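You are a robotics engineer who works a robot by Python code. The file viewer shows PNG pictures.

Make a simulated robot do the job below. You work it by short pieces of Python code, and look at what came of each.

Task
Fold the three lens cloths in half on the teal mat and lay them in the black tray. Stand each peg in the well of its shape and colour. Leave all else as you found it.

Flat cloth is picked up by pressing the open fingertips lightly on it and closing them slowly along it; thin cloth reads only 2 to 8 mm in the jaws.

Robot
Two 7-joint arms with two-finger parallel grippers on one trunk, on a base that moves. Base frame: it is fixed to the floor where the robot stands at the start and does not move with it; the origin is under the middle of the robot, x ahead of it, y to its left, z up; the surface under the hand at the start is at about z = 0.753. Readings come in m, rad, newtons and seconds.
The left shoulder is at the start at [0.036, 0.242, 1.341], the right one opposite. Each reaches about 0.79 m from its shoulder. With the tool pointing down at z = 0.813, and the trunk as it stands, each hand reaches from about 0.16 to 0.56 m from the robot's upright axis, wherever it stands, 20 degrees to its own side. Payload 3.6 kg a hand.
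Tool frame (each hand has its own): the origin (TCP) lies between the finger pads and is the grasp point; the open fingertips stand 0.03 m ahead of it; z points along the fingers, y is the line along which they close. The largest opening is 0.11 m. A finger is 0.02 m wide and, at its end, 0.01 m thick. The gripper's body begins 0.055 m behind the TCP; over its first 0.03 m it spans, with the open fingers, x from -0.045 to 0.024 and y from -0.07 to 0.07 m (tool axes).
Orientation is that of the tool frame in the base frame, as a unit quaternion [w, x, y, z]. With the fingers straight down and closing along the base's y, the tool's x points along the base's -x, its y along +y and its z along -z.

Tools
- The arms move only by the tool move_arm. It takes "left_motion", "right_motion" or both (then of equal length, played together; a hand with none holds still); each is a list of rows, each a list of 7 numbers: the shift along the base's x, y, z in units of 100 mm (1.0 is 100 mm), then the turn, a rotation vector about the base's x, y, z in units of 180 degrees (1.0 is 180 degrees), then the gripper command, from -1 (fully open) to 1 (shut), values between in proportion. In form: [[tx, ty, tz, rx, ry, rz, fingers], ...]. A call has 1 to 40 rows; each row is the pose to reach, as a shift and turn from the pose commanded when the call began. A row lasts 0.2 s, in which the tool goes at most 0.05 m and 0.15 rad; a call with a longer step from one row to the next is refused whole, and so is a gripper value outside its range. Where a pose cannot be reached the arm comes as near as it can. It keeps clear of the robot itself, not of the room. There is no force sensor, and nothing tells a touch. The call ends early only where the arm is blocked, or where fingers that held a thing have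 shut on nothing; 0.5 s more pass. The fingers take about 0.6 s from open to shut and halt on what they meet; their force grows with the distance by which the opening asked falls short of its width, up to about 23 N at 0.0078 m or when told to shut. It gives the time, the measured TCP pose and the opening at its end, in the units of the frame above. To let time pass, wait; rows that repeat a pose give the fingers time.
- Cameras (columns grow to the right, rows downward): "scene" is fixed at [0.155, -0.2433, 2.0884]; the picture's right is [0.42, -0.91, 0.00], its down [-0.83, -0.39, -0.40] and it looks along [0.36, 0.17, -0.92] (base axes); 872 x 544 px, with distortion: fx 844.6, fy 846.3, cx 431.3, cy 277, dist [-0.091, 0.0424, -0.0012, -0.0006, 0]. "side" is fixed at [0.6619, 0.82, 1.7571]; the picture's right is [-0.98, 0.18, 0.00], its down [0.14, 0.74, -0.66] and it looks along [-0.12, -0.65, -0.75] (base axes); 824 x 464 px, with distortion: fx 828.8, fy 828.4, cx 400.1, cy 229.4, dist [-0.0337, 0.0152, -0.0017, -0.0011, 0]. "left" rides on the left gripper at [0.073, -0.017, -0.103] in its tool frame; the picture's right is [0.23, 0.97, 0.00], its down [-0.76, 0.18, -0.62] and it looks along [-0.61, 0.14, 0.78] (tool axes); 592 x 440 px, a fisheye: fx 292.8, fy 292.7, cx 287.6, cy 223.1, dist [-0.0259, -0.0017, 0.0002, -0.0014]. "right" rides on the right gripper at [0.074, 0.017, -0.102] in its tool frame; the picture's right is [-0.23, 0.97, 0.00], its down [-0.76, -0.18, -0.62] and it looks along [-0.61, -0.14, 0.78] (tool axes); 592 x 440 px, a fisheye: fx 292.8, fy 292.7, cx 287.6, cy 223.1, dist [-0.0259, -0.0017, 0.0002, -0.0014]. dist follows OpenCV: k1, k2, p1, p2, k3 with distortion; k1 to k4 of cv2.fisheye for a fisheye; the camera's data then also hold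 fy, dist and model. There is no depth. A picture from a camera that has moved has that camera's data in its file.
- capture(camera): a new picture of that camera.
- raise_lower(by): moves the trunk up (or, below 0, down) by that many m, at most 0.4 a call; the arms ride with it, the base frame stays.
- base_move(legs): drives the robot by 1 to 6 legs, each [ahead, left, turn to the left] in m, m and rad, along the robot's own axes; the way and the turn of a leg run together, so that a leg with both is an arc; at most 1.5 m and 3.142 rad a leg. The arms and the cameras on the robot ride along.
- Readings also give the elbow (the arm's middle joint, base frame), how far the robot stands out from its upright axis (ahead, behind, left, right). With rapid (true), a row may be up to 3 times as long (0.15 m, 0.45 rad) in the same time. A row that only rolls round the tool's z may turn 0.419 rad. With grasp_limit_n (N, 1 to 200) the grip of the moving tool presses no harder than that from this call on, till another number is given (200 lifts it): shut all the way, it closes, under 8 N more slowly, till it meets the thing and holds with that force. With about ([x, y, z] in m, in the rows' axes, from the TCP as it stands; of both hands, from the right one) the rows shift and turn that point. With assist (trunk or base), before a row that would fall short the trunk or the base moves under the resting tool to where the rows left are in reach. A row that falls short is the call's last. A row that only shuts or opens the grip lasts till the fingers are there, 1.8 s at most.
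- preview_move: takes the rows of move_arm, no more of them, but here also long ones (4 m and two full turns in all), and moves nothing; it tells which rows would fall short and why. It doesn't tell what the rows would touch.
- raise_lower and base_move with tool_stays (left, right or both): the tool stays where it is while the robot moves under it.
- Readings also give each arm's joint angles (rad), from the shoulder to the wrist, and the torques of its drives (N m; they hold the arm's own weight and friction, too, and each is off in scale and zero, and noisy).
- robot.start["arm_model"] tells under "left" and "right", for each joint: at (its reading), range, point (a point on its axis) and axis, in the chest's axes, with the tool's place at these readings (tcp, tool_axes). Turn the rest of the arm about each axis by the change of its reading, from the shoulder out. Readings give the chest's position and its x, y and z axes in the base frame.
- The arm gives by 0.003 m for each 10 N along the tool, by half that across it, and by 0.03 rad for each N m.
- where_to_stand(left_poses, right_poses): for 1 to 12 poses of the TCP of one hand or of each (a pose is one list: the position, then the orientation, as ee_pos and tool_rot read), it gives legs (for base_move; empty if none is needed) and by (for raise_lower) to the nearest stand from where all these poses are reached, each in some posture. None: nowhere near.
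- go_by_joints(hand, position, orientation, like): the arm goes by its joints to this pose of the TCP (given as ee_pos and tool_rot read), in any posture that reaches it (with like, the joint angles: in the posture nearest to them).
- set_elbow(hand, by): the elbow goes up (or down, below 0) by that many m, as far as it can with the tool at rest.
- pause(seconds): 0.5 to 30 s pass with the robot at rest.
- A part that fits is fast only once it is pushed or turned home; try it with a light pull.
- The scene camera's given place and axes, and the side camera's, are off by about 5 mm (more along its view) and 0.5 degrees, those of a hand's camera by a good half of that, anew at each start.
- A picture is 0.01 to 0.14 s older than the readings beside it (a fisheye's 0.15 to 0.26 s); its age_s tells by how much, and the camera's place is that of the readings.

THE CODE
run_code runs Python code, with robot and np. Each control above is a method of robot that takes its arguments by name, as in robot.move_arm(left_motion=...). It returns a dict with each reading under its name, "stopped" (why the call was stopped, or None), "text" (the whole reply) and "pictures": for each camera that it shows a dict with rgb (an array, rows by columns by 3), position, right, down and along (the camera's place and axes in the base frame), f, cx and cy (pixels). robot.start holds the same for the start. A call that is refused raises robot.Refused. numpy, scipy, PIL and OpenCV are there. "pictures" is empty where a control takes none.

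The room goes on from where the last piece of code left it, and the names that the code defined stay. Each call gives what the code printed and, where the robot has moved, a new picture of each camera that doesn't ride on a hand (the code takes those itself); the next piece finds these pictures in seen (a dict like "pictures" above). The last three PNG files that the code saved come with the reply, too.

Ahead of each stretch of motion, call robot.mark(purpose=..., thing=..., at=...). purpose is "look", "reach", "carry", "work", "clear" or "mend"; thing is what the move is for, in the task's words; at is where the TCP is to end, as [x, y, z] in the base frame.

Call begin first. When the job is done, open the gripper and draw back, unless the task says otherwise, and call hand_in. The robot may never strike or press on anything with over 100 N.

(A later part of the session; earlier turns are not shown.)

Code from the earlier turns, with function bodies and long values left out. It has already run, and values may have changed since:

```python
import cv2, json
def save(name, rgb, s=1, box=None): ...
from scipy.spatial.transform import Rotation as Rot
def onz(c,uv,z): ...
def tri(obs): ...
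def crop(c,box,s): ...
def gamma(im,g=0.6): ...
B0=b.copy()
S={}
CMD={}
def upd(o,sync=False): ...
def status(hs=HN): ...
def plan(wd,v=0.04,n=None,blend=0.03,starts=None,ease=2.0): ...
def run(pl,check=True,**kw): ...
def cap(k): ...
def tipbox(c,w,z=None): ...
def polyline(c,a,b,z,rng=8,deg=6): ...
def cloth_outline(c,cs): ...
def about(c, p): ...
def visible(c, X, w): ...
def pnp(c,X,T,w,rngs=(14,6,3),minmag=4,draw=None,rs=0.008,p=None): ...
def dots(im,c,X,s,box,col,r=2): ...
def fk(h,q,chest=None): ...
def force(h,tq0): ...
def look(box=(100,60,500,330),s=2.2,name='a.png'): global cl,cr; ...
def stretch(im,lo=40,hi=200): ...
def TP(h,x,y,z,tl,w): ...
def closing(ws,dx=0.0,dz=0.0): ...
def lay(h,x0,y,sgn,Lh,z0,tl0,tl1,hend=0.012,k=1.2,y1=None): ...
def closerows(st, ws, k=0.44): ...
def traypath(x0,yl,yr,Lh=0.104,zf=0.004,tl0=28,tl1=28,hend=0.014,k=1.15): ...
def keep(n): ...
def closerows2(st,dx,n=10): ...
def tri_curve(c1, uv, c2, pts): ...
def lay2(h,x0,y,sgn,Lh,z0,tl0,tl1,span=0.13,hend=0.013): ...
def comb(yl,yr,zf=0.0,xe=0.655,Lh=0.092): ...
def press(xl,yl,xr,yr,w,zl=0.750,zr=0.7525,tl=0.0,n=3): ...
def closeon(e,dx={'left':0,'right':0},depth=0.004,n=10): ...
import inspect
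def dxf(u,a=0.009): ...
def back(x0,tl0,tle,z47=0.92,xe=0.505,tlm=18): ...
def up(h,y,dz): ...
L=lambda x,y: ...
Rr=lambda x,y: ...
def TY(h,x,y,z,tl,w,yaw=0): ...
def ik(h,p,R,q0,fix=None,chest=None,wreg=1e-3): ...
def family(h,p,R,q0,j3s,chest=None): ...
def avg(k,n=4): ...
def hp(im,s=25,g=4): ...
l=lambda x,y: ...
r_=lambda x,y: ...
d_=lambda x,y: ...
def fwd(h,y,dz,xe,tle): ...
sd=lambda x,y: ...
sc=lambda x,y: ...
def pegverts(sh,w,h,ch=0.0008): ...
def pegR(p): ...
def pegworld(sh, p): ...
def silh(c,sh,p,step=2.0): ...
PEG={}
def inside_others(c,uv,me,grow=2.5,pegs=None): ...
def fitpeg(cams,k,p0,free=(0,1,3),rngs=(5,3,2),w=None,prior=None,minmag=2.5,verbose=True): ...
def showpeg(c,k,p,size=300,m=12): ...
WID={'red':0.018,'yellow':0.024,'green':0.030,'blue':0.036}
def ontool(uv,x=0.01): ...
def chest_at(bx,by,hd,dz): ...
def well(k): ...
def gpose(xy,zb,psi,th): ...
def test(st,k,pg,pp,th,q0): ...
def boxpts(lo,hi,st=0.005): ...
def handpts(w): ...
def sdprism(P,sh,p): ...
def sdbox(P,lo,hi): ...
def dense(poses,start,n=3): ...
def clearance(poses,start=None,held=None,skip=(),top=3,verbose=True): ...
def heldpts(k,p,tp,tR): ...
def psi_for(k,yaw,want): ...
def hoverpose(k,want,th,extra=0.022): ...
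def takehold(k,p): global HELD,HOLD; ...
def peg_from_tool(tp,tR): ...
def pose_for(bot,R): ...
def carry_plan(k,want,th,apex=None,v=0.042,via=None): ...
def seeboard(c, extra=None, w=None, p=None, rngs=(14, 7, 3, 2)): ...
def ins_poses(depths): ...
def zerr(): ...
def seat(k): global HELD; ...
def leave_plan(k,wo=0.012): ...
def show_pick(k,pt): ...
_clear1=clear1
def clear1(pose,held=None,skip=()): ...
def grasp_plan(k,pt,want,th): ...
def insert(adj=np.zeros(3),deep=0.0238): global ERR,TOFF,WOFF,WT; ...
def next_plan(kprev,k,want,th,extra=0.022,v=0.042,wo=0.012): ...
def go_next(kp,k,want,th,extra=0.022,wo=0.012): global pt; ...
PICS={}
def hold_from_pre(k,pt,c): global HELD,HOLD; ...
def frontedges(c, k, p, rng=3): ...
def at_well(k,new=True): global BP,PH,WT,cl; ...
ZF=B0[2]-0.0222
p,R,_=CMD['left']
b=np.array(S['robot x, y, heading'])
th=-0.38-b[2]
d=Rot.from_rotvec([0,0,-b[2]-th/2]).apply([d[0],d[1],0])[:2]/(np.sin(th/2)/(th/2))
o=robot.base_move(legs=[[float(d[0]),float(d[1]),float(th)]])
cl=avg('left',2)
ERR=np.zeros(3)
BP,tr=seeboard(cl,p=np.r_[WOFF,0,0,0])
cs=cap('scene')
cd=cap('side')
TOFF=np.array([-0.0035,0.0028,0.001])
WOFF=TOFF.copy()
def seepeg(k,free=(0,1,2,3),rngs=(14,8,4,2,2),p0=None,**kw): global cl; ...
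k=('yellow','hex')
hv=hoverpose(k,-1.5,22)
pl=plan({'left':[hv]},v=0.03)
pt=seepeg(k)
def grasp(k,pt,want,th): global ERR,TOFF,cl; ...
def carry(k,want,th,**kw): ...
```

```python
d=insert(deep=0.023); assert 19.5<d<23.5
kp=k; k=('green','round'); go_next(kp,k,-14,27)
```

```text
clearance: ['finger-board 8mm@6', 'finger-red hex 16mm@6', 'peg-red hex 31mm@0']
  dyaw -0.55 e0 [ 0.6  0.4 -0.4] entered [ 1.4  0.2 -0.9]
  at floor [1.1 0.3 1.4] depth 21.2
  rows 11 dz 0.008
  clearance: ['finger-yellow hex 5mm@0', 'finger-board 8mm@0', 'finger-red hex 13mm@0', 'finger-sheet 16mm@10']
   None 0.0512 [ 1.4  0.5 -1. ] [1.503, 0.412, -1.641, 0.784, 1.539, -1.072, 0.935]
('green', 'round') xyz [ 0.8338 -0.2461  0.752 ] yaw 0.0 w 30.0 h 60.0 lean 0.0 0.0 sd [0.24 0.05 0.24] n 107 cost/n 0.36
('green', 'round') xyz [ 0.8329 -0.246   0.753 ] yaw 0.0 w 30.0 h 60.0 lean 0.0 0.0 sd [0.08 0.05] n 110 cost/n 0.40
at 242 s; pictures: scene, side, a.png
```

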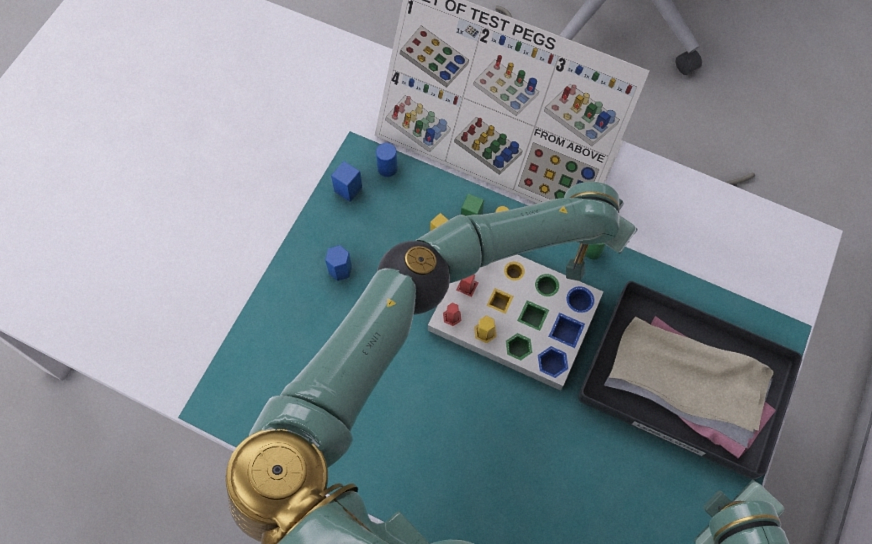

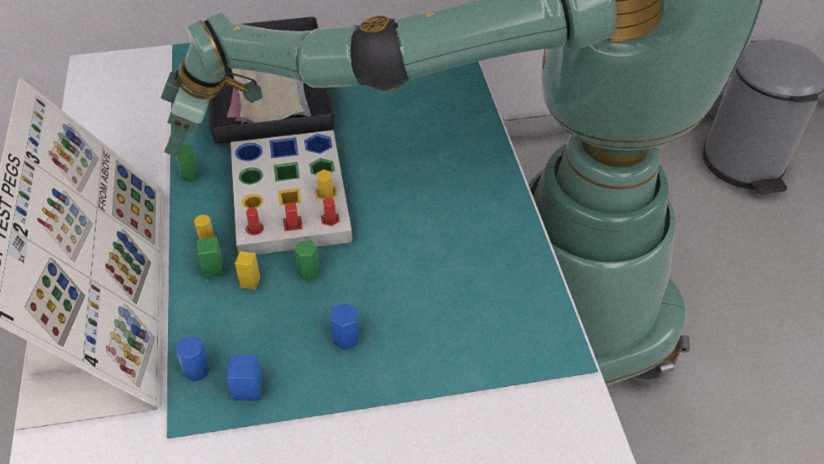

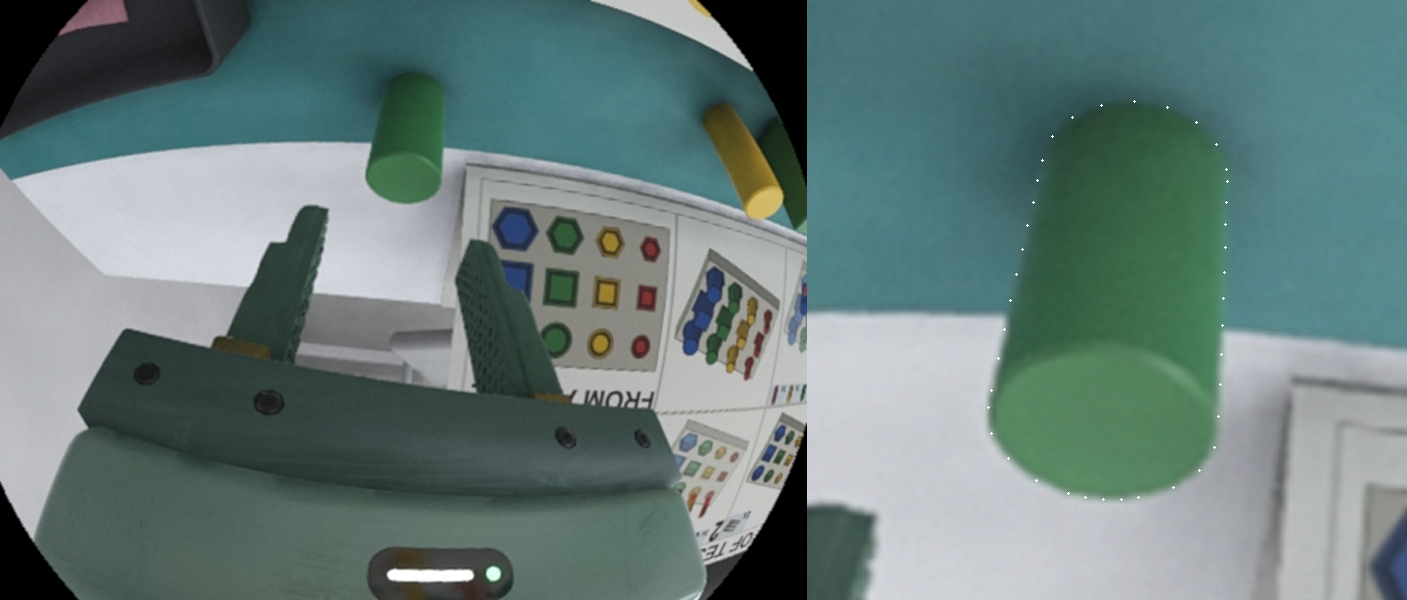

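```python
src=inspect.getsource(_clear1).replace('def clear1','def _clear1').replace('0.15*(Pp[:,2]-0.753)','0.45*(Pp[:,2]-0.753)').replace('(0.863,-0.23,0.7)','(0.872,-0.23,0.7)')
exec(src,globals())
grasp(k,pt,-14,27); fe=carry(k,-5,27)
```

```text
clearance: ['finger-green round 11mm@1', 'finger-sheet 31mm@3', 'finger-tray 40mm@3']
  width 0.0291 err [ 1.4  0.5 -0.5]
  bottom in tool mm [24.2  0.1 58.4] was off-centre by -0.4
  edges at grasp [0.8 3.4 2.2]
  carry apex 0.8 rows 6
  clearance: ['peg-board 10mm@5', 'peg-sheet 29mm@0', 'finger-sheet 36mm@0']
   None 0.0291 [ 0.9  0.8 -1.1] [1.567, 0.749, -1.82, 1.541, 1.302, -1.23, 1.676]
  foot/top edge offsets px [0.7 3.4 2.4]
  board told-true mm [-2.4  2.6  1.1] deg [ 0.19 -0.07 -0.12] sd [0.08 0.07 0.13] n 162 cost/n 0.06
  well - peg bottom mm [-2.1 -0.7 -9.2]
at 246 s; pictures: scene, side, a.png
```

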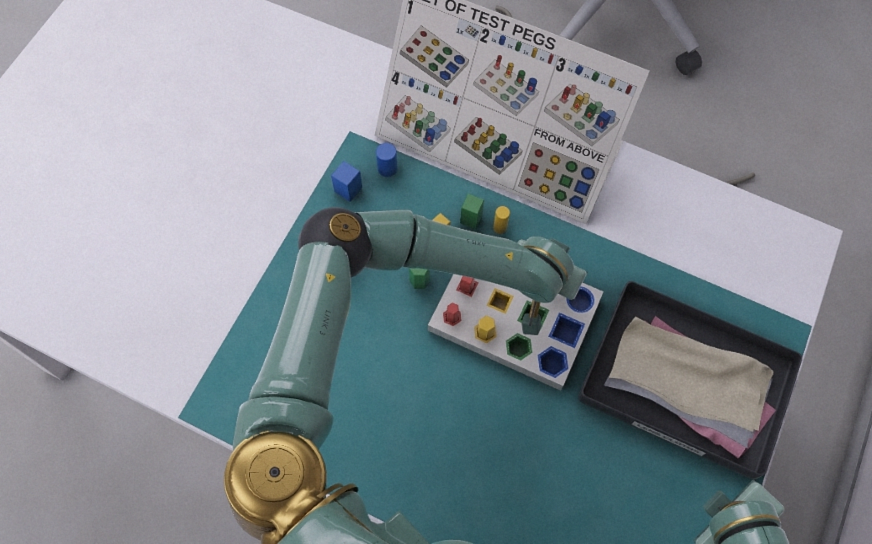

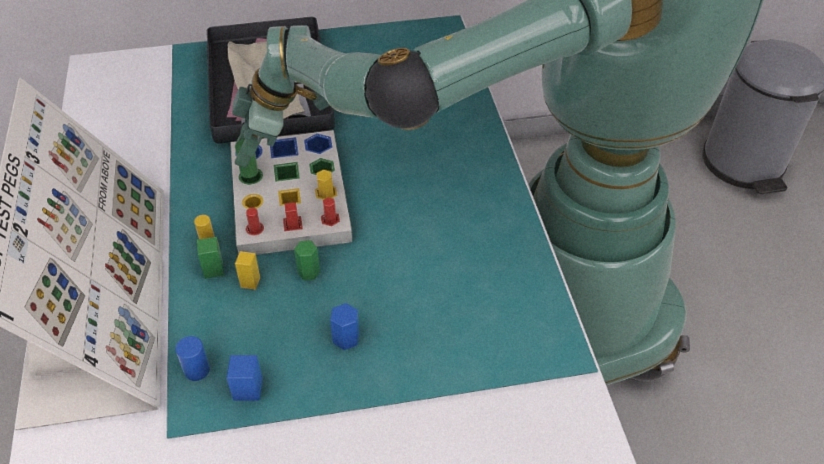

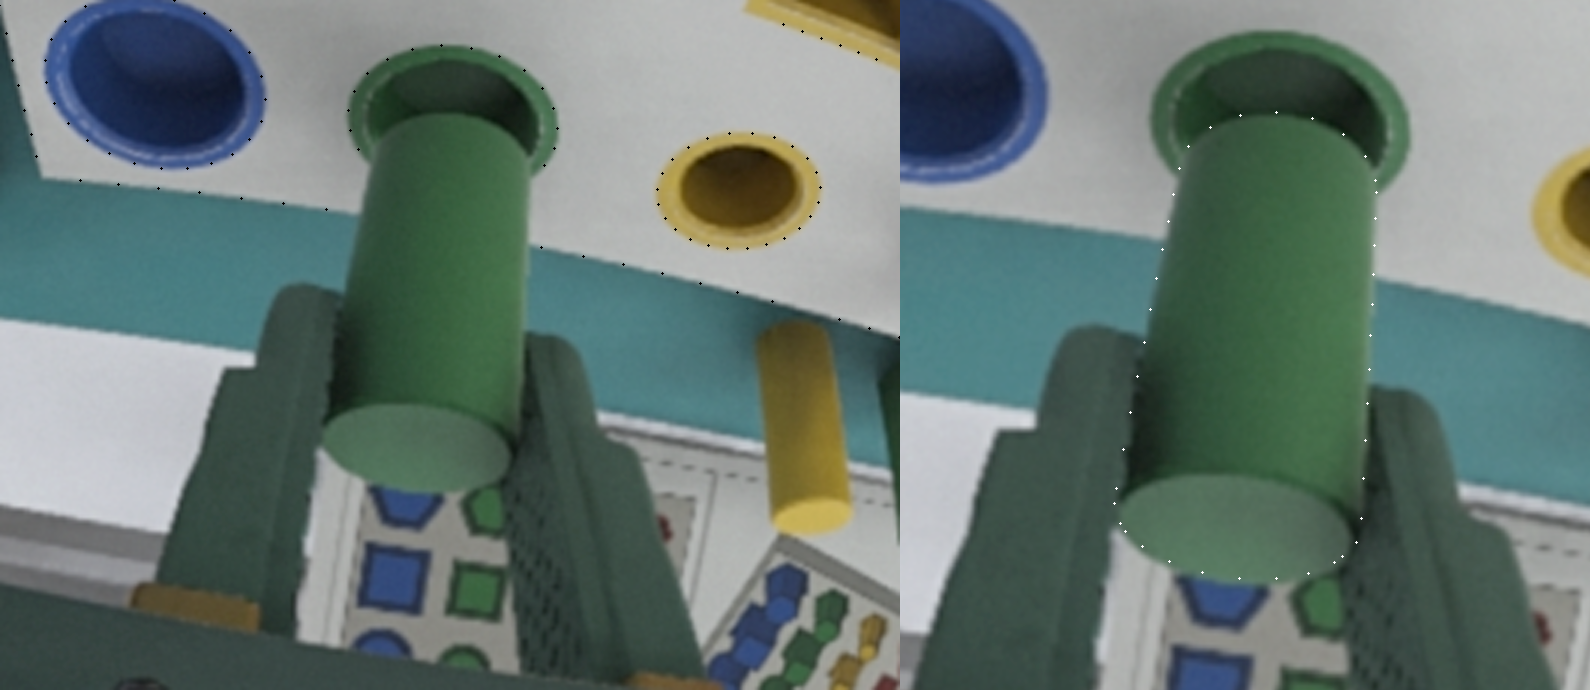

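```python
d=insert(np.array([0.0005,0,0]),deep=0.023); assert 19.5<d<23.6
kp=k; k=('yellow','round'); go_next(kp,k,-8,20,extra=0.018)
```

```text
clearance: ['finger-board 9mm@6', 'body-yellow hex 47mm@6', 'body-red square 55mm@6']
  dyaw 0.00 e0 [ 0.9  0.8 -1.1] entered [ 0.9  0.9 -1.2]
  at floor [1.  0.7 0.8] depth 21.1
  rows 9 dz 0.008
  clearance: ['finger-green round 6mm@0', 'finger-board 9mm@0', 'finger-green square 17mm@8', 'finger-yellow round 18mm@8']
   None 0.0422 [ 0.5  0.8 -0.7] [1.531, 0.841, -1.702, 1.124, 1.672, -1.136, 0.934]
('yellow', 'round') xyz [ 0.8061 -0.0787  0.7543] yaw 0.0 w 24.0 h 60.0 lean 0.0 0.0 sd [0.24 0.04 0.32] n 90 cost/n 0.09
('yellow', 'round') xyz [ 0.8065 -0.0787  0.7538] yaw 0.0 w 24.0 h 60.0 lean 0.0 0.0 sd [0.1  0.04] n 90 cost/n 0.10
at 250 s; pictures: scene, side, a.png
```

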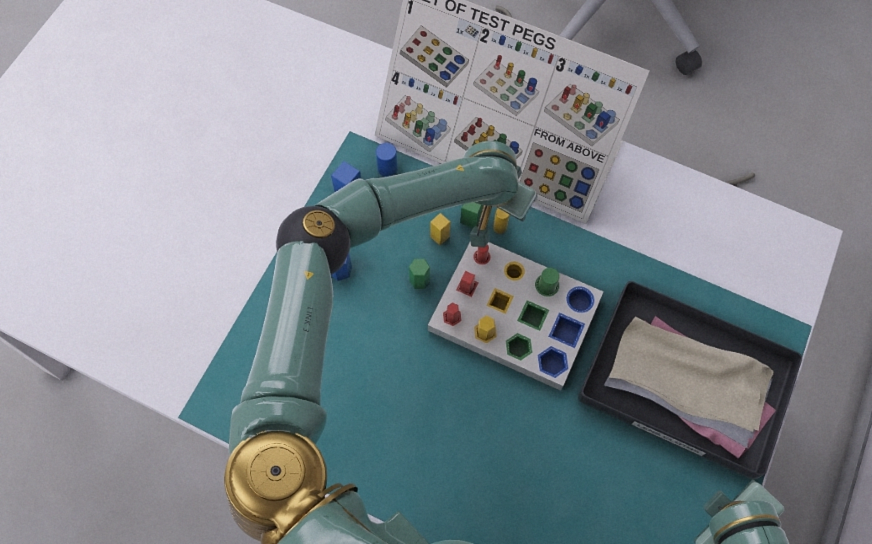

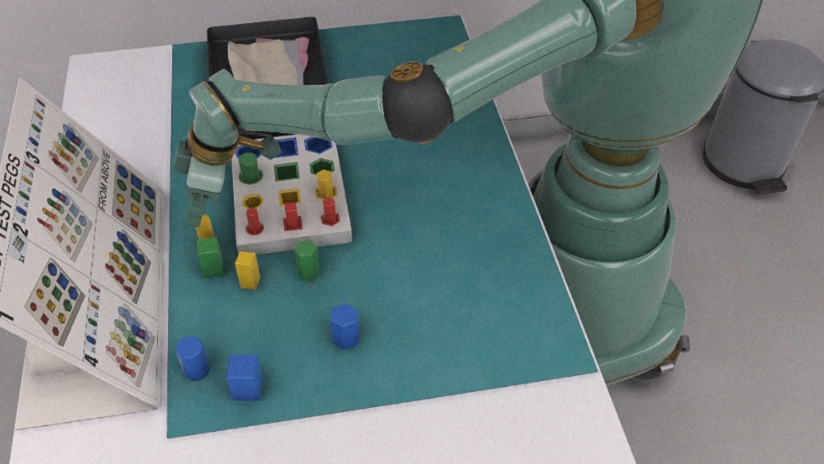

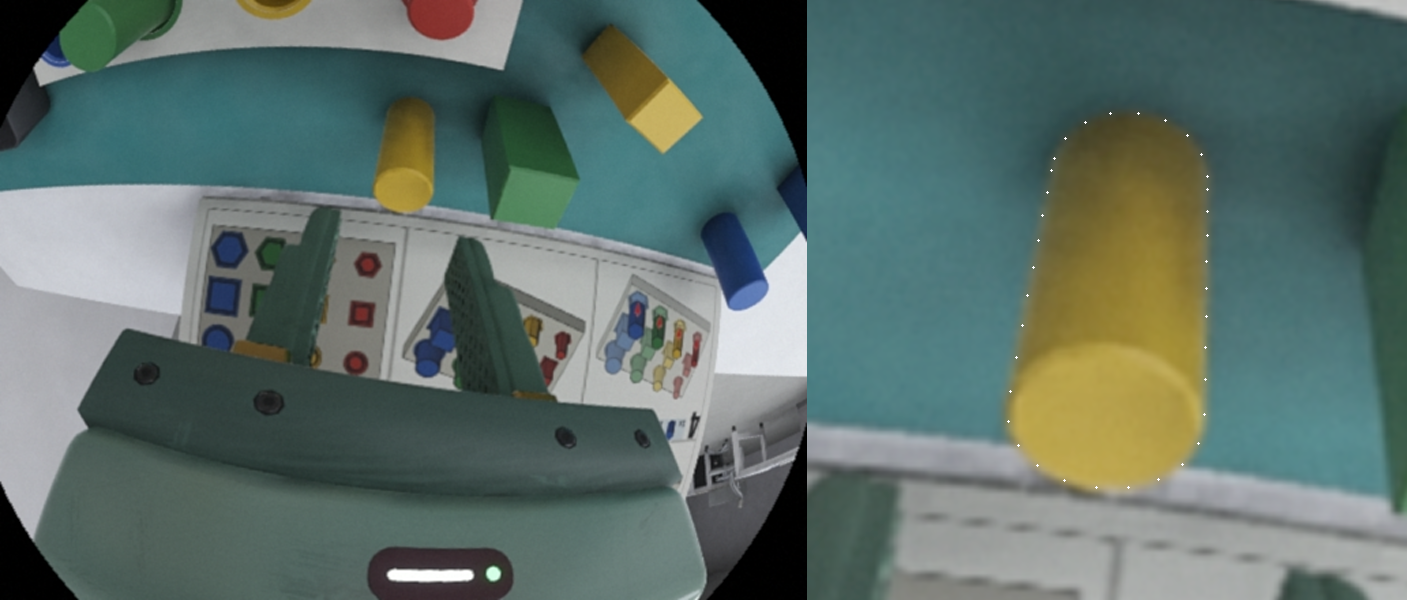

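```python
def grasp_plan(k,pt,want,th):
    p,R=gpose(pt[:2],np.clip(pt[2],0.751,0.756),psi_for(k,pt[3],want),th); w=min(CMD['left'][2],WID[k[0]]+NARROW); p=p-zerr()/1000
    hz=CMD['left'][0][2]-p[2]
    pl=plan({'left':[(p+[0,0,hz*0.6],R,w),(p,R,w)]},n=4,blend=0.006,ease=1.5)
    pl['left']=[(a,b,w) for a,b,_ in pl['left']]+[(p,R,0.0)]
    return pl
NARROW=0.013
grasp(k,pt,-8,20); fe=carry(k,-3,20)
```

```text
clearance: ['finger-green square 2mm@3', 'finger-yellow round 6mm@1', 'finger-board 38mm@3']
Traceback (most recent call last):
  File "code137", line 8, in <module>
    grasp(k,pt,-8,20); fe=carry(k,-3,20)
    ~~~~~^^^^^^^^^^^^
  File "code133", line 5, in grasp
    pl=grasp_plan(k,pt,want,th); c=clearance(pl['left'][:-1]); assert c>0.003
                                                                      ^^^^^^^
AssertionError
at 250 s; pictures: none, as the robot has not moved
```

```python
NARROW=0.012
for ps in (0,3,6): clearance(grasp_plan(k,pt,ps,20)['left'][:-1])
grasp(k,pt,3,20); fe=carry(k,0,20)
```

```text
clearance: ['finger-green square 4mm@3', 'finger-yellow round 6mm@2', 'finger-board 41mm@3']
  clearance: ['finger-green square 4mm@3', 'finger-yellow round 6mm@2', 'finger-board 40mm@3']
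  clearance: ['finger-green square 5mm@3', 'finger-yellow round 6mm@2', 'finger-board 39mm@3']
  clearance: ['finger-green square 4mm@3', 'finger-yellow round 6mm@2', 'finger-board 40mm@3']
  width 0.0232 err [ 1.3  0.4 -0.3]
  bottom in tool mm [19.3  0.1 60.5] was off-centre by 0.4
  edges at grasp [0.  2.5 1. ]
  carry apex 0.8 rows 5
  clearance: ['peg-board 10mm@4', 'finger-green square 11mm@0', 'finger-green round 23mm@4']
   None 0.0232 [ 1.4  0.5 -0.3] [1.578, 0.857, -1.806, 1.511, 1.489, -1.26, 1.553]
  foot/top edge offsets px [-0.3  2.6  1. ]
  board told-true mm [-2.4  1.9  0.9] deg [ 0.11  0.05 -0.13] sd [0.08 0.08 0.14] n 133 cost/n 0.05
  well - peg bottom mm [-1.7 -1.4 -9.5]
at 254 s; pictures: scene, side, a.png
```

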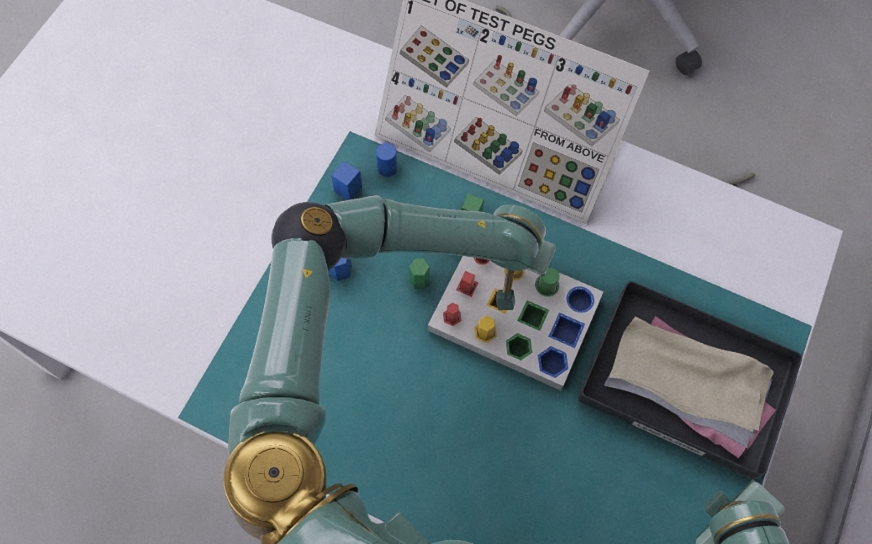

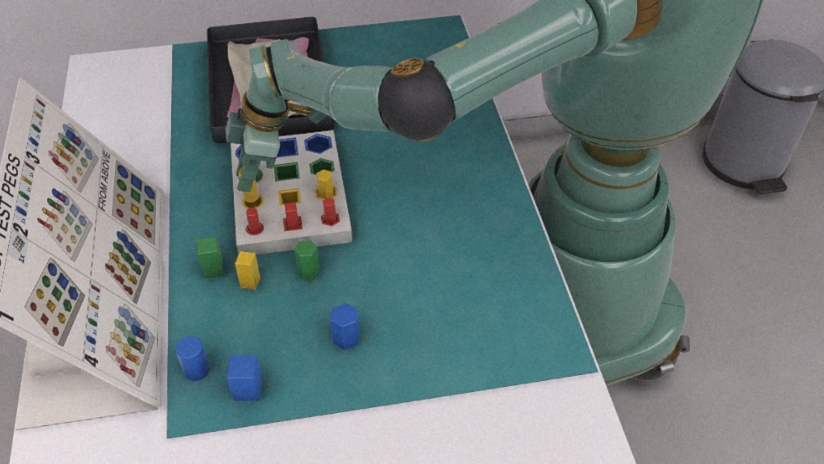

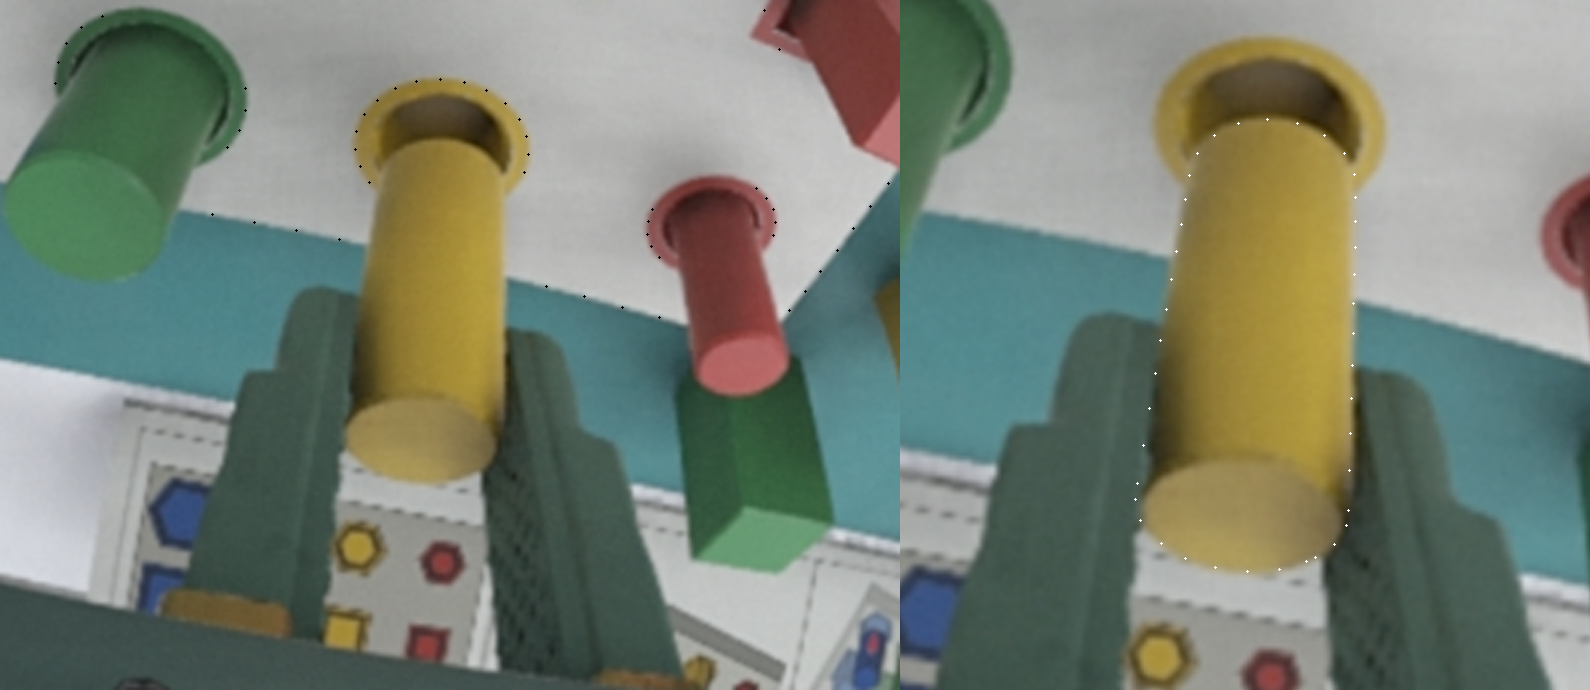

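```python
src=inspect.getsource(carry_plan).replace('b1=well(k)+WOFF+[0,0,GAP]','b1=well(k)+WOFF-ERR+[0,0,GAP]'); exec(src,globals())
d=insert(np.array([0.0004,0,0]),deep=0.023); assert 19.5<d<23.6
NARROW=0.022
kp=k; k=('blue','round'); go_next(kp,k,10,28)
```

```text
clearance: ['finger-board 9mm@6', 'finger-green round 17mm@6', 'finger-red round 24mm@6']
  dyaw 0.00 e0 [ 1.4  0.5 -0.3] entered [ 1.3  1.3 -1.3]
  at floor [1.  0.8 1.7] depth 20.9
  rows 12 dz 0.008
  clearance: ['finger-yellow round 6mm@0', 'finger-board 9mm@0', 'finger-green round 11mm@0', 'finger-red round 18mm@0']
   None 0.057 [ 0.8  0.9 -1.1] [1.443, 1.093, -1.67, 0.881, 1.719, -0.888, 0.677]
('blue', 'round') xyz [0.8303 0.1525 0.7531] yaw 0.0 w 36.0 h 60.0 lean 0.0 0.0 sd [0.16 0.07 0.17] n 125 cost/n 0.23
('blue', 'round') xyz [0.8301 0.1524 0.7534] yaw 0.0 w 36.0 h 60.0 lean 0.0 0.0 sd [0.07 0.05] n 126 cost/n 0.23
at 259 s; pictures: scene, side, a.png
```

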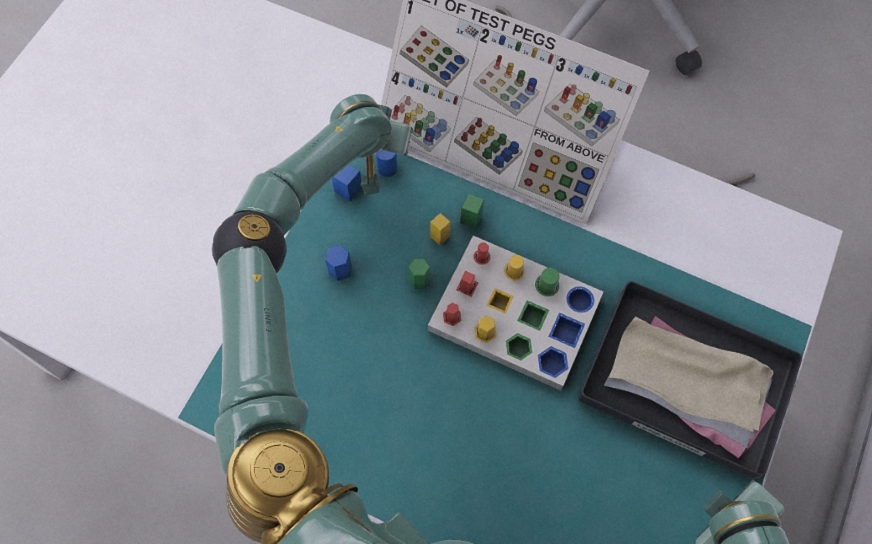

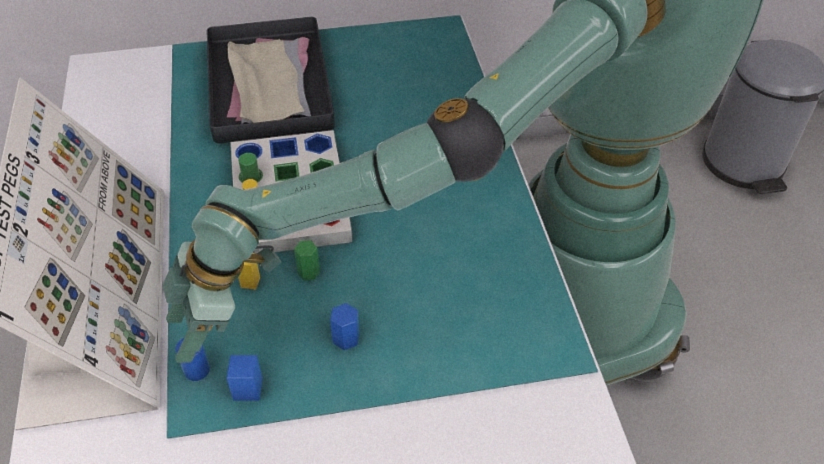

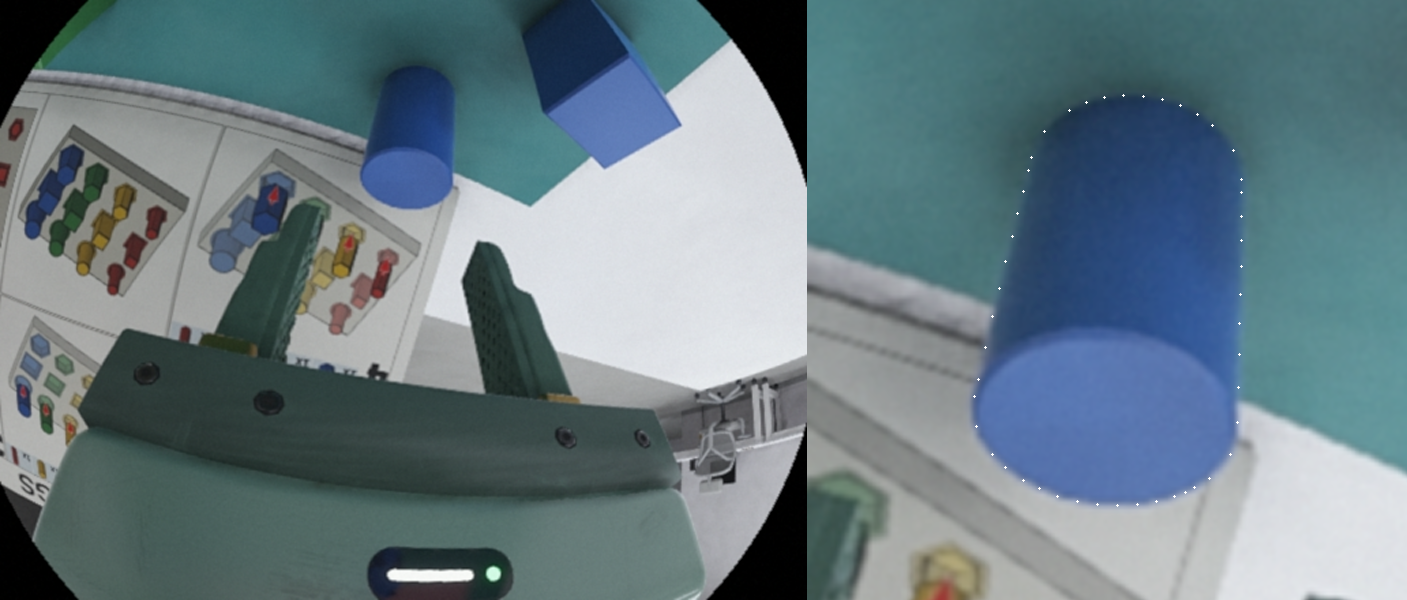

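```python
grasp(k,pt,10,28); fe=carry(k,-8,28,apex=0.838)
```

```text
clearance: ['finger-blue round 11mm@1', 'finger-blue square 24mm@3', 'finger-sheet 34mm@3']
  width 0.0357 err [ 0.7  0.5 -0.1]
  bottom in tool mm [25.3  0.1 58.1] was off-centre by 0.4
  edges at grasp [-0.8  2.1  1.4]
  carry apex 0.838 rows 14
  clearance: ['peg-green round 10mm@12', 'peg-board 10mm@13', 'peg-yellow round 17mm@9']
   None 0.0357 [ 0.8  0.9 -1.2] [1.564, 0.588, -1.819, 1.436, 1.312, -1.236, 1.679]
  foot/top edge offsets px [-0.9  2.   1.2]
  board told-true mm [-2.6  3.3  1. ] deg [ 0.07 -0.05 -0.17] sd [0.09 0.07 0.14] n 115 cost/n 0.06
  well - peg bottom mm [-1.   1.2 -9.7]
at 264 s; pictures: scene, side, a.png
```

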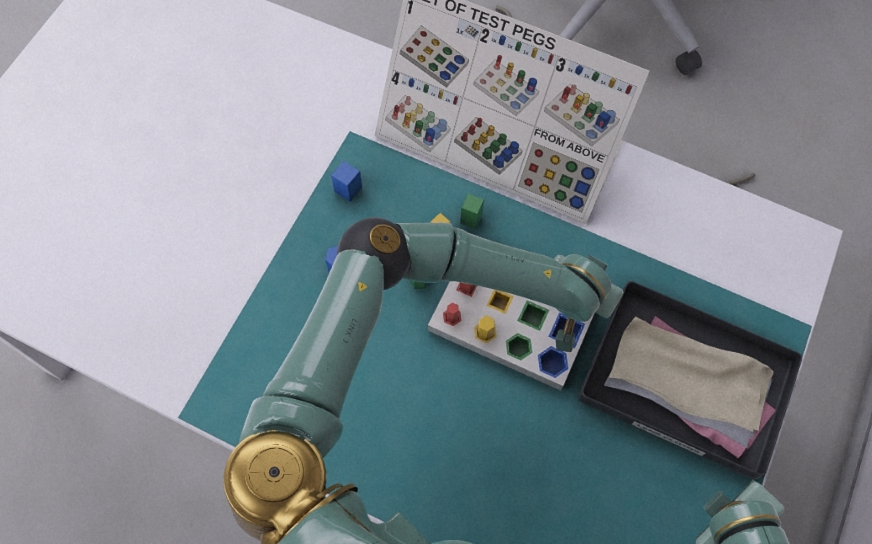

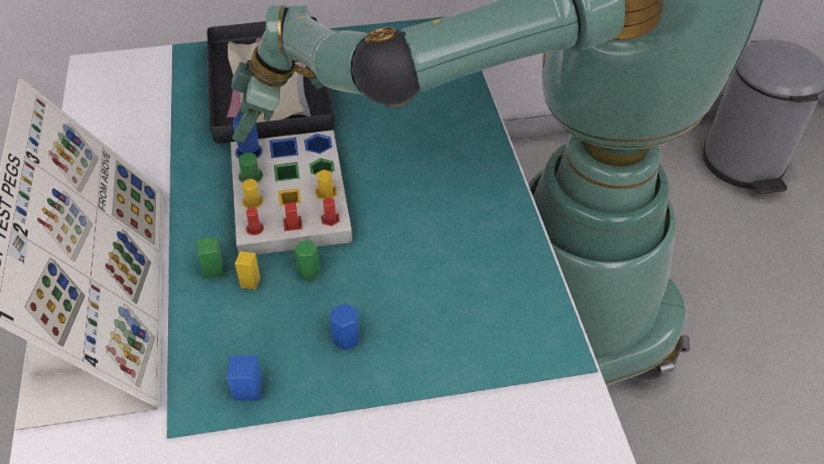

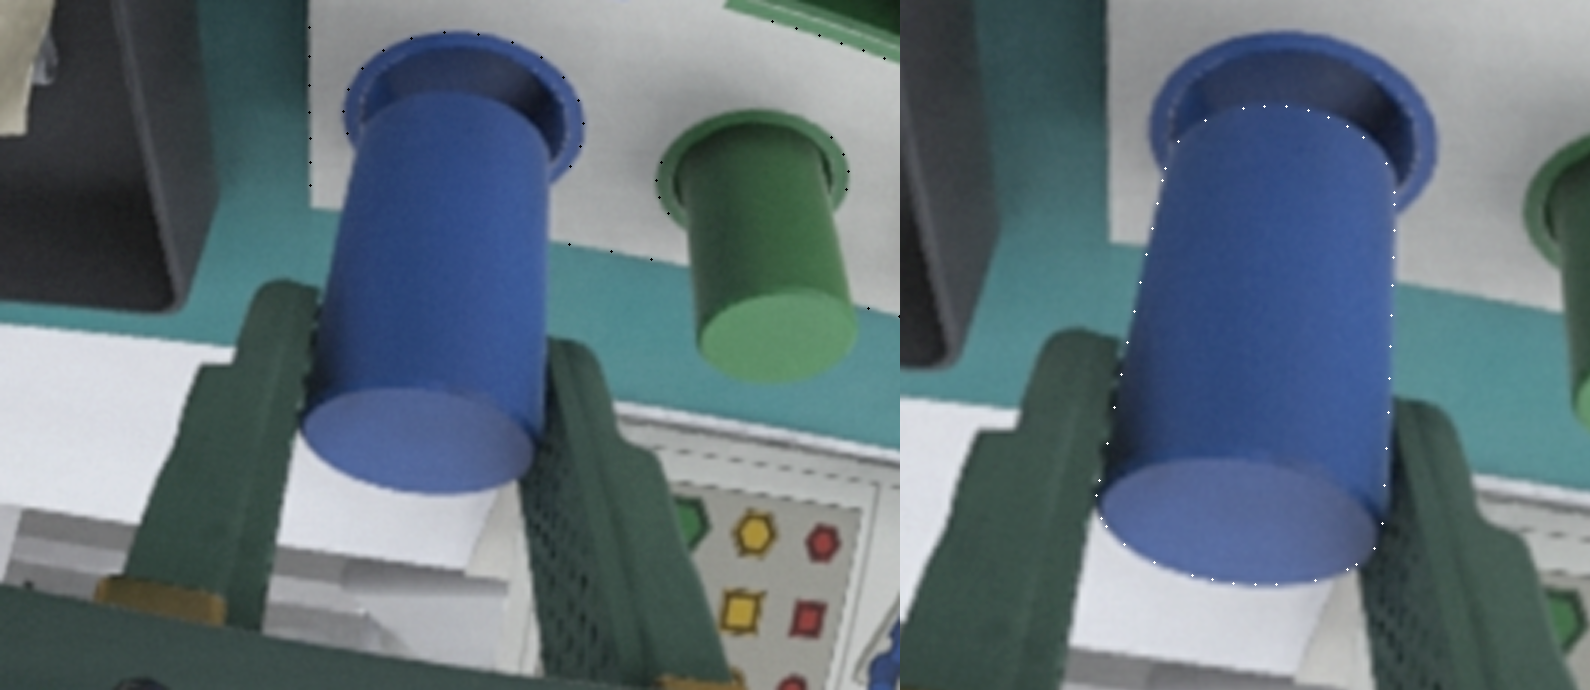

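```python
d=insert(np.array([0.0008,0,0]),deep=0.023); assert 19.5<d<23.6
kp=k; k=('blue','square'); go_next(kp,k,-10.5,20,wo=0.010)
```

```text
clearance: ['finger-board 9mm@6', 'finger-green round 11mm@6', 'peg-green round 27mm@0']
  dyaw 0.00 e0 [ 0.8  0.9 -1.2] entered [ 1.5  0.4 -0.8]
  at floor [1.4 0.1 1. ] depth 20.9
  rows 16 dz 0.008
  clearance: ['finger-blue round 5mm@0', 'finger-green round 6mm@0', 'finger-board 9mm@0', 'finger-blue square 17mm@15']
   None 0.0586 [ 1.1  0.7 -0.9] [1.431, 1.311, -1.676, 1.016, 2.04, -0.993, 0.113]
('blue', 'square') xyz [0.7613 0.1974 0.7543] yaw -10.0 w 36.0 h 60.0 lean 0.0 0.0 sd [0.14 0.06 0.17 0.23] n 155 cost/n 0.30
('blue', 'square') xyz [0.7617 0.1974 0.7538] yaw -9.7 w 36.0 h 60.0 lean 0.0 0.0 sd [0.06 0.05 0.22] n 155 cost/n 0.31
at 270 s; pictures: scene, side, a.png
```

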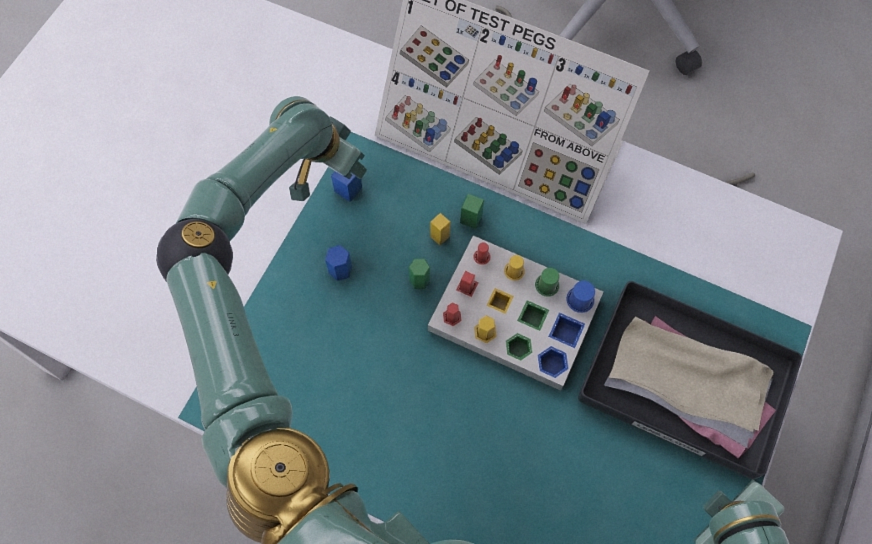

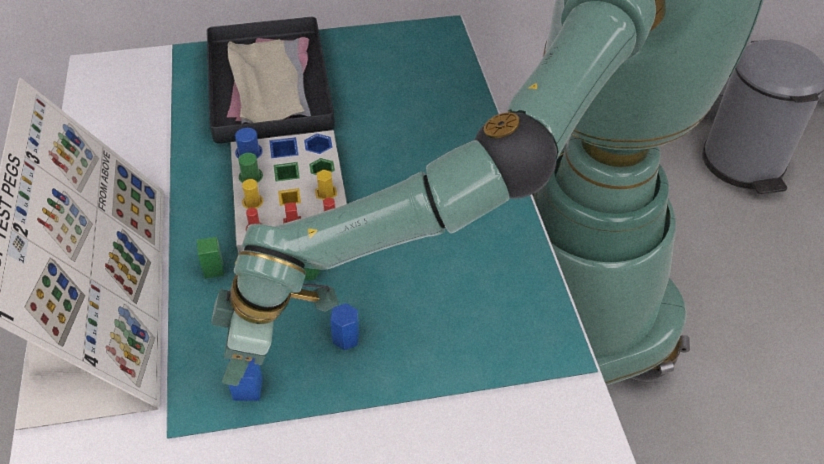

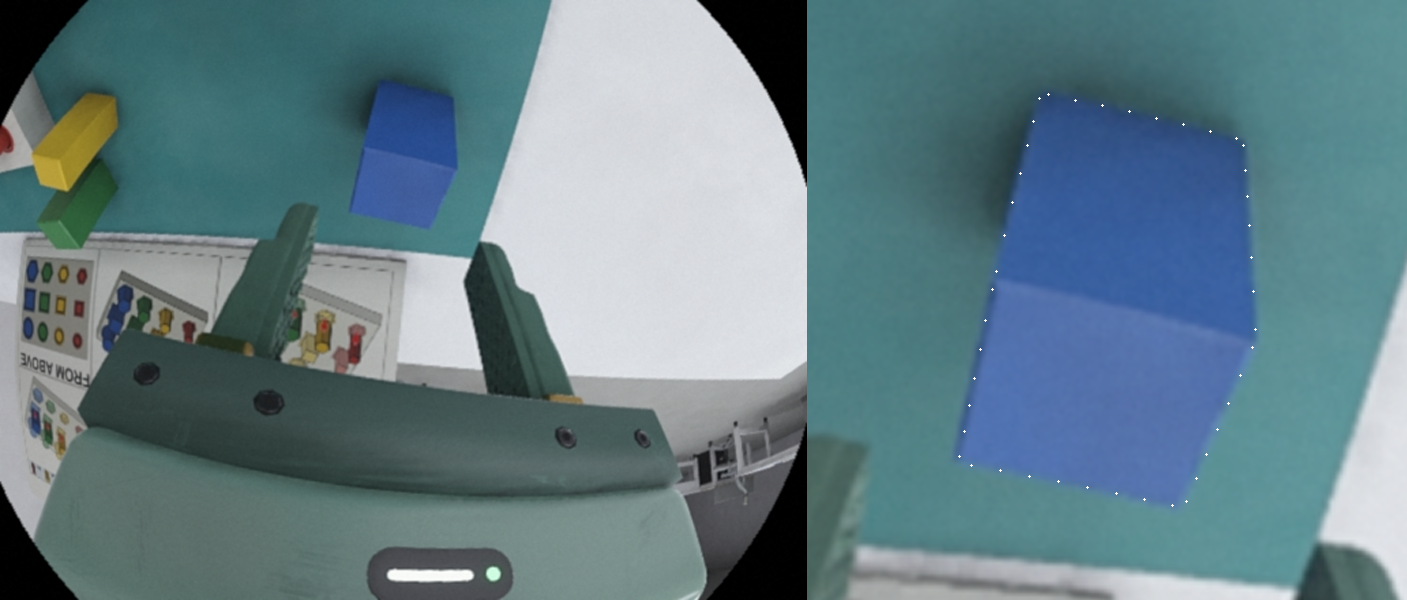

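```python
grasp(k,pt,-10,20); fe=carry(k,0,20,apex=0.836)
```

```text
clearance: ['finger-blue square 11mm@2', 'body-blue square 53mm@3', 'body-blue hex 56mm@3']
  width 0.0357 err [ 0.8  0.9 -0.8]
  bottom in tool mm [18.3  0.1 60.9] was off-centre by 0.1
  edges at grasp [-1.3  1.1  0.7]
  carry apex 0.836 rows 15
  clearance: ['peg-board 10mm@14', 'peg-red square 15mm@9', 'peg-yellow round 16mm@9']
   None 0.0357 [ 0.8  0.1 -1.1] [1.606, 0.606, -1.848, 1.604, 1.478, -1.405, 1.93]
  foot/top edge offsets px [-1.7 -2.7  0.3]
  board told-true mm [-1.8  1.7  1.1] deg [-0.03 -0.12 -0.22] sd [0.07 0.06 0.11] n 163 cost/n 0.04
  well - peg bottom mm [ 0.3 -0.8 -9.7]
at 276 s; pictures: scene, side, a.png
```

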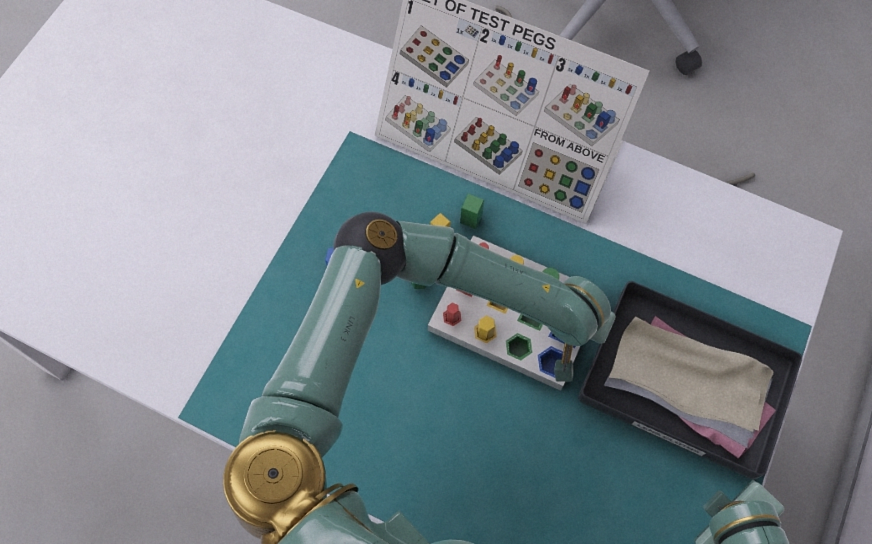

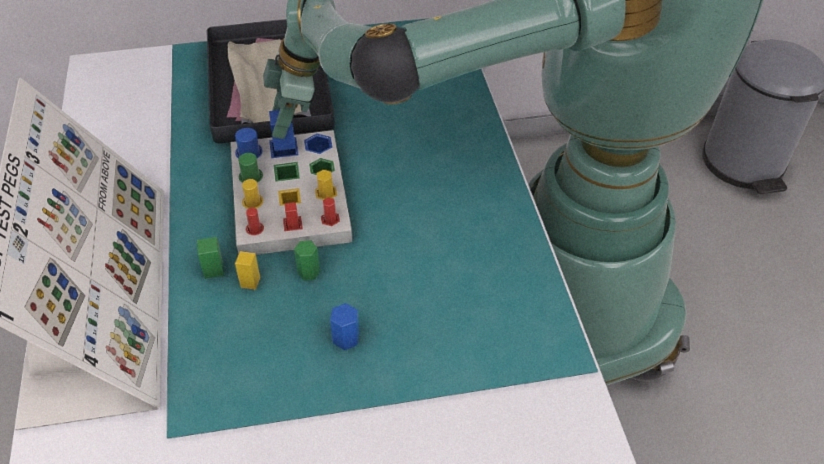

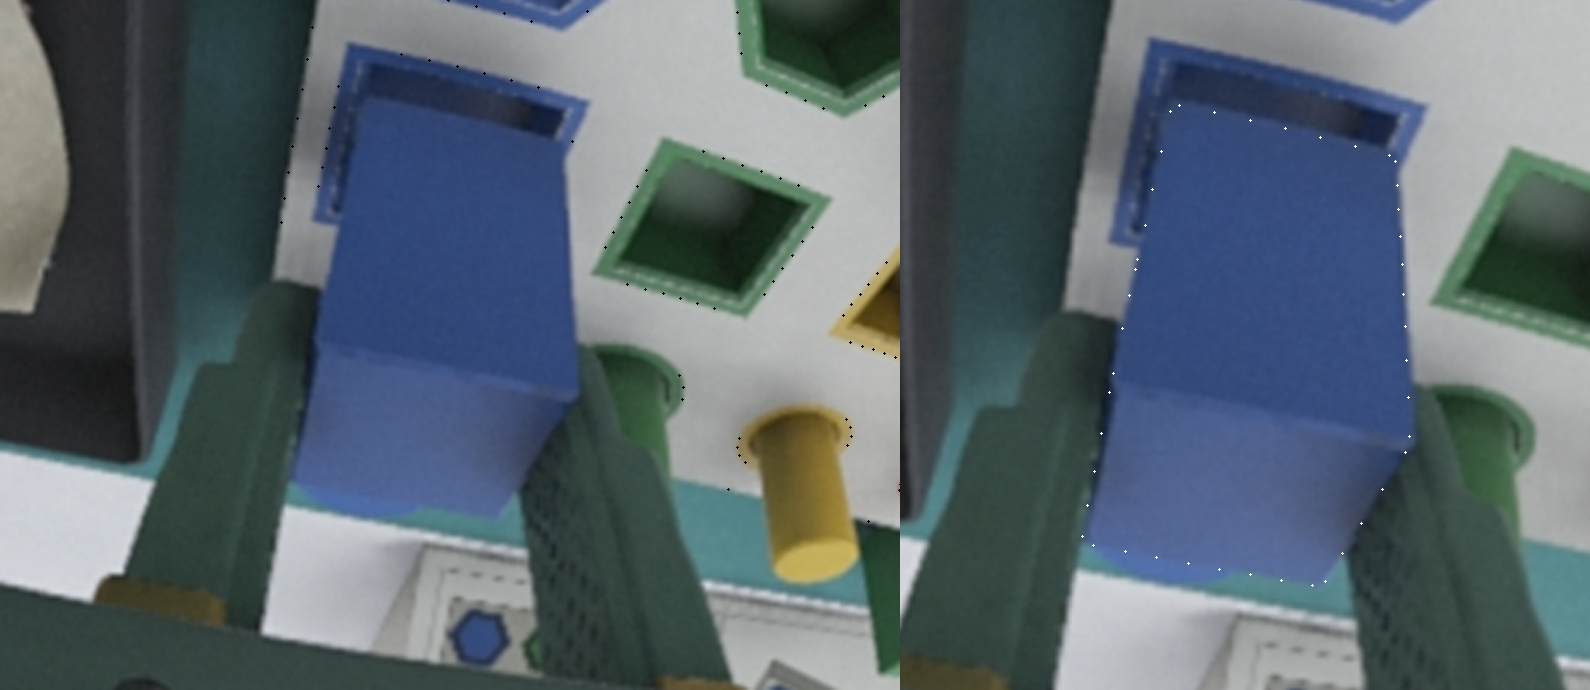

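```python
d=insert(np.array([0.0009,0,0]),deep=0.023); assert 19.5<d<23.6
kp=k; k=('yellow','square'); go_next(kp,k,-21,15,extra=0.020)
```

```text
clearance: ['finger-board 9mm@6', 'peg-blue round 23mm@6', 'finger-blue round 29mm@3']
  dyaw -0.10 e0 [ 0.8  0.1 -1.1] entered [1.3 0.7 0.2]
Traceback (most recent call last):
  File "code143", line 1, in <module>
    d=insert(np.array([0.0009,0,0]),deep=0.023); assert 19.5<d<23.6
  File "code126", line 7, in insert
    assert e1[2]-e0[2]<1.0
           ^^^^^^^^^^^^^^^
AssertionError
at 278 s; pictures: scene, side
```

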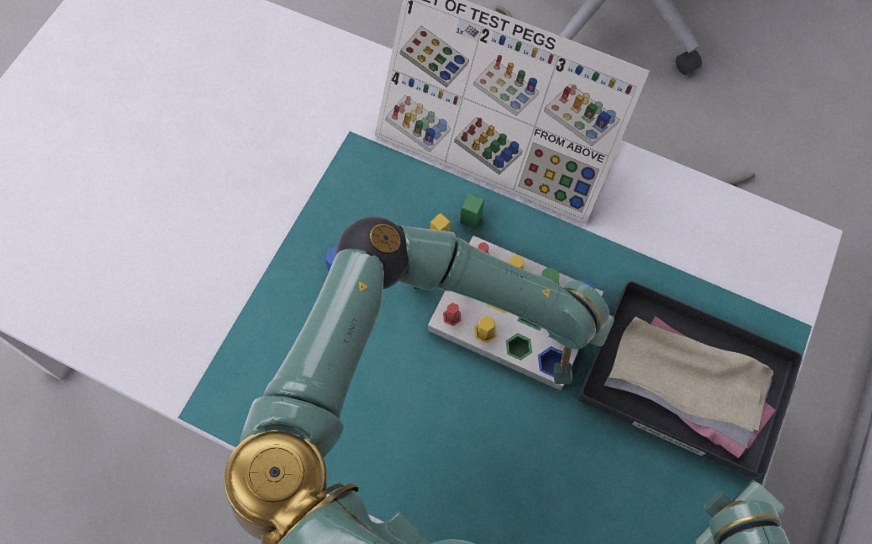

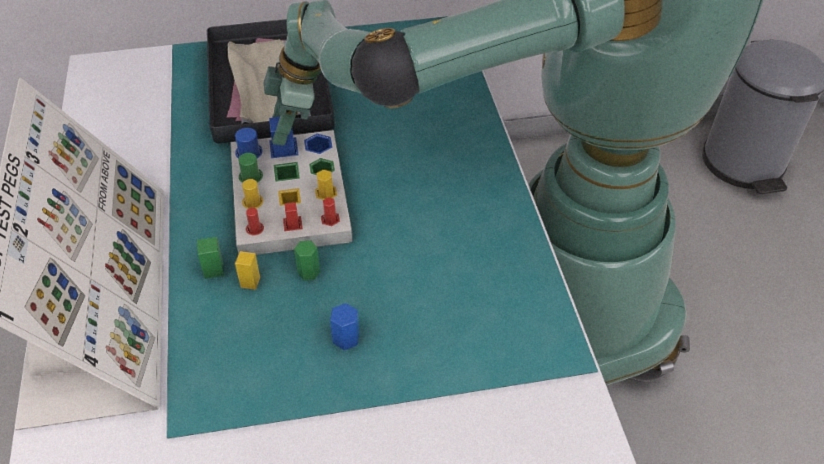

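```python
cl0,WT0,PH0,BP0=cl,WT.copy(),PH.copy(),BP.copy()
P,dy=None,None
cl=avg('left',2); print((cl['tp']-CMD['left'][0])*1000)
ph=peg_from_tool(cl['tp'],cl['tR']); print(frontedges(cl,k,ph)); bp,tr=seeboard(cl,(k,ph)); print('well - peg',((tr(well(k))-ph[:3])*1000).round(1))
save('a.png',gamma(crop(cl,(200,60,400,260),4.5),0.75))
```

```text
[ 1.59318183  0.68733365 -0.06730642]
[-0.1 -2.7  0.4]
  board told-true mm [-2.   2.3  2.8] deg [-0.05 -0.21 -0.15] sd [0.07 0.06 0.1 ] n 155 cost/n 0.05
well - peg [-1.5  0.2  6.7]
at 278 s; pictures: a.png
```

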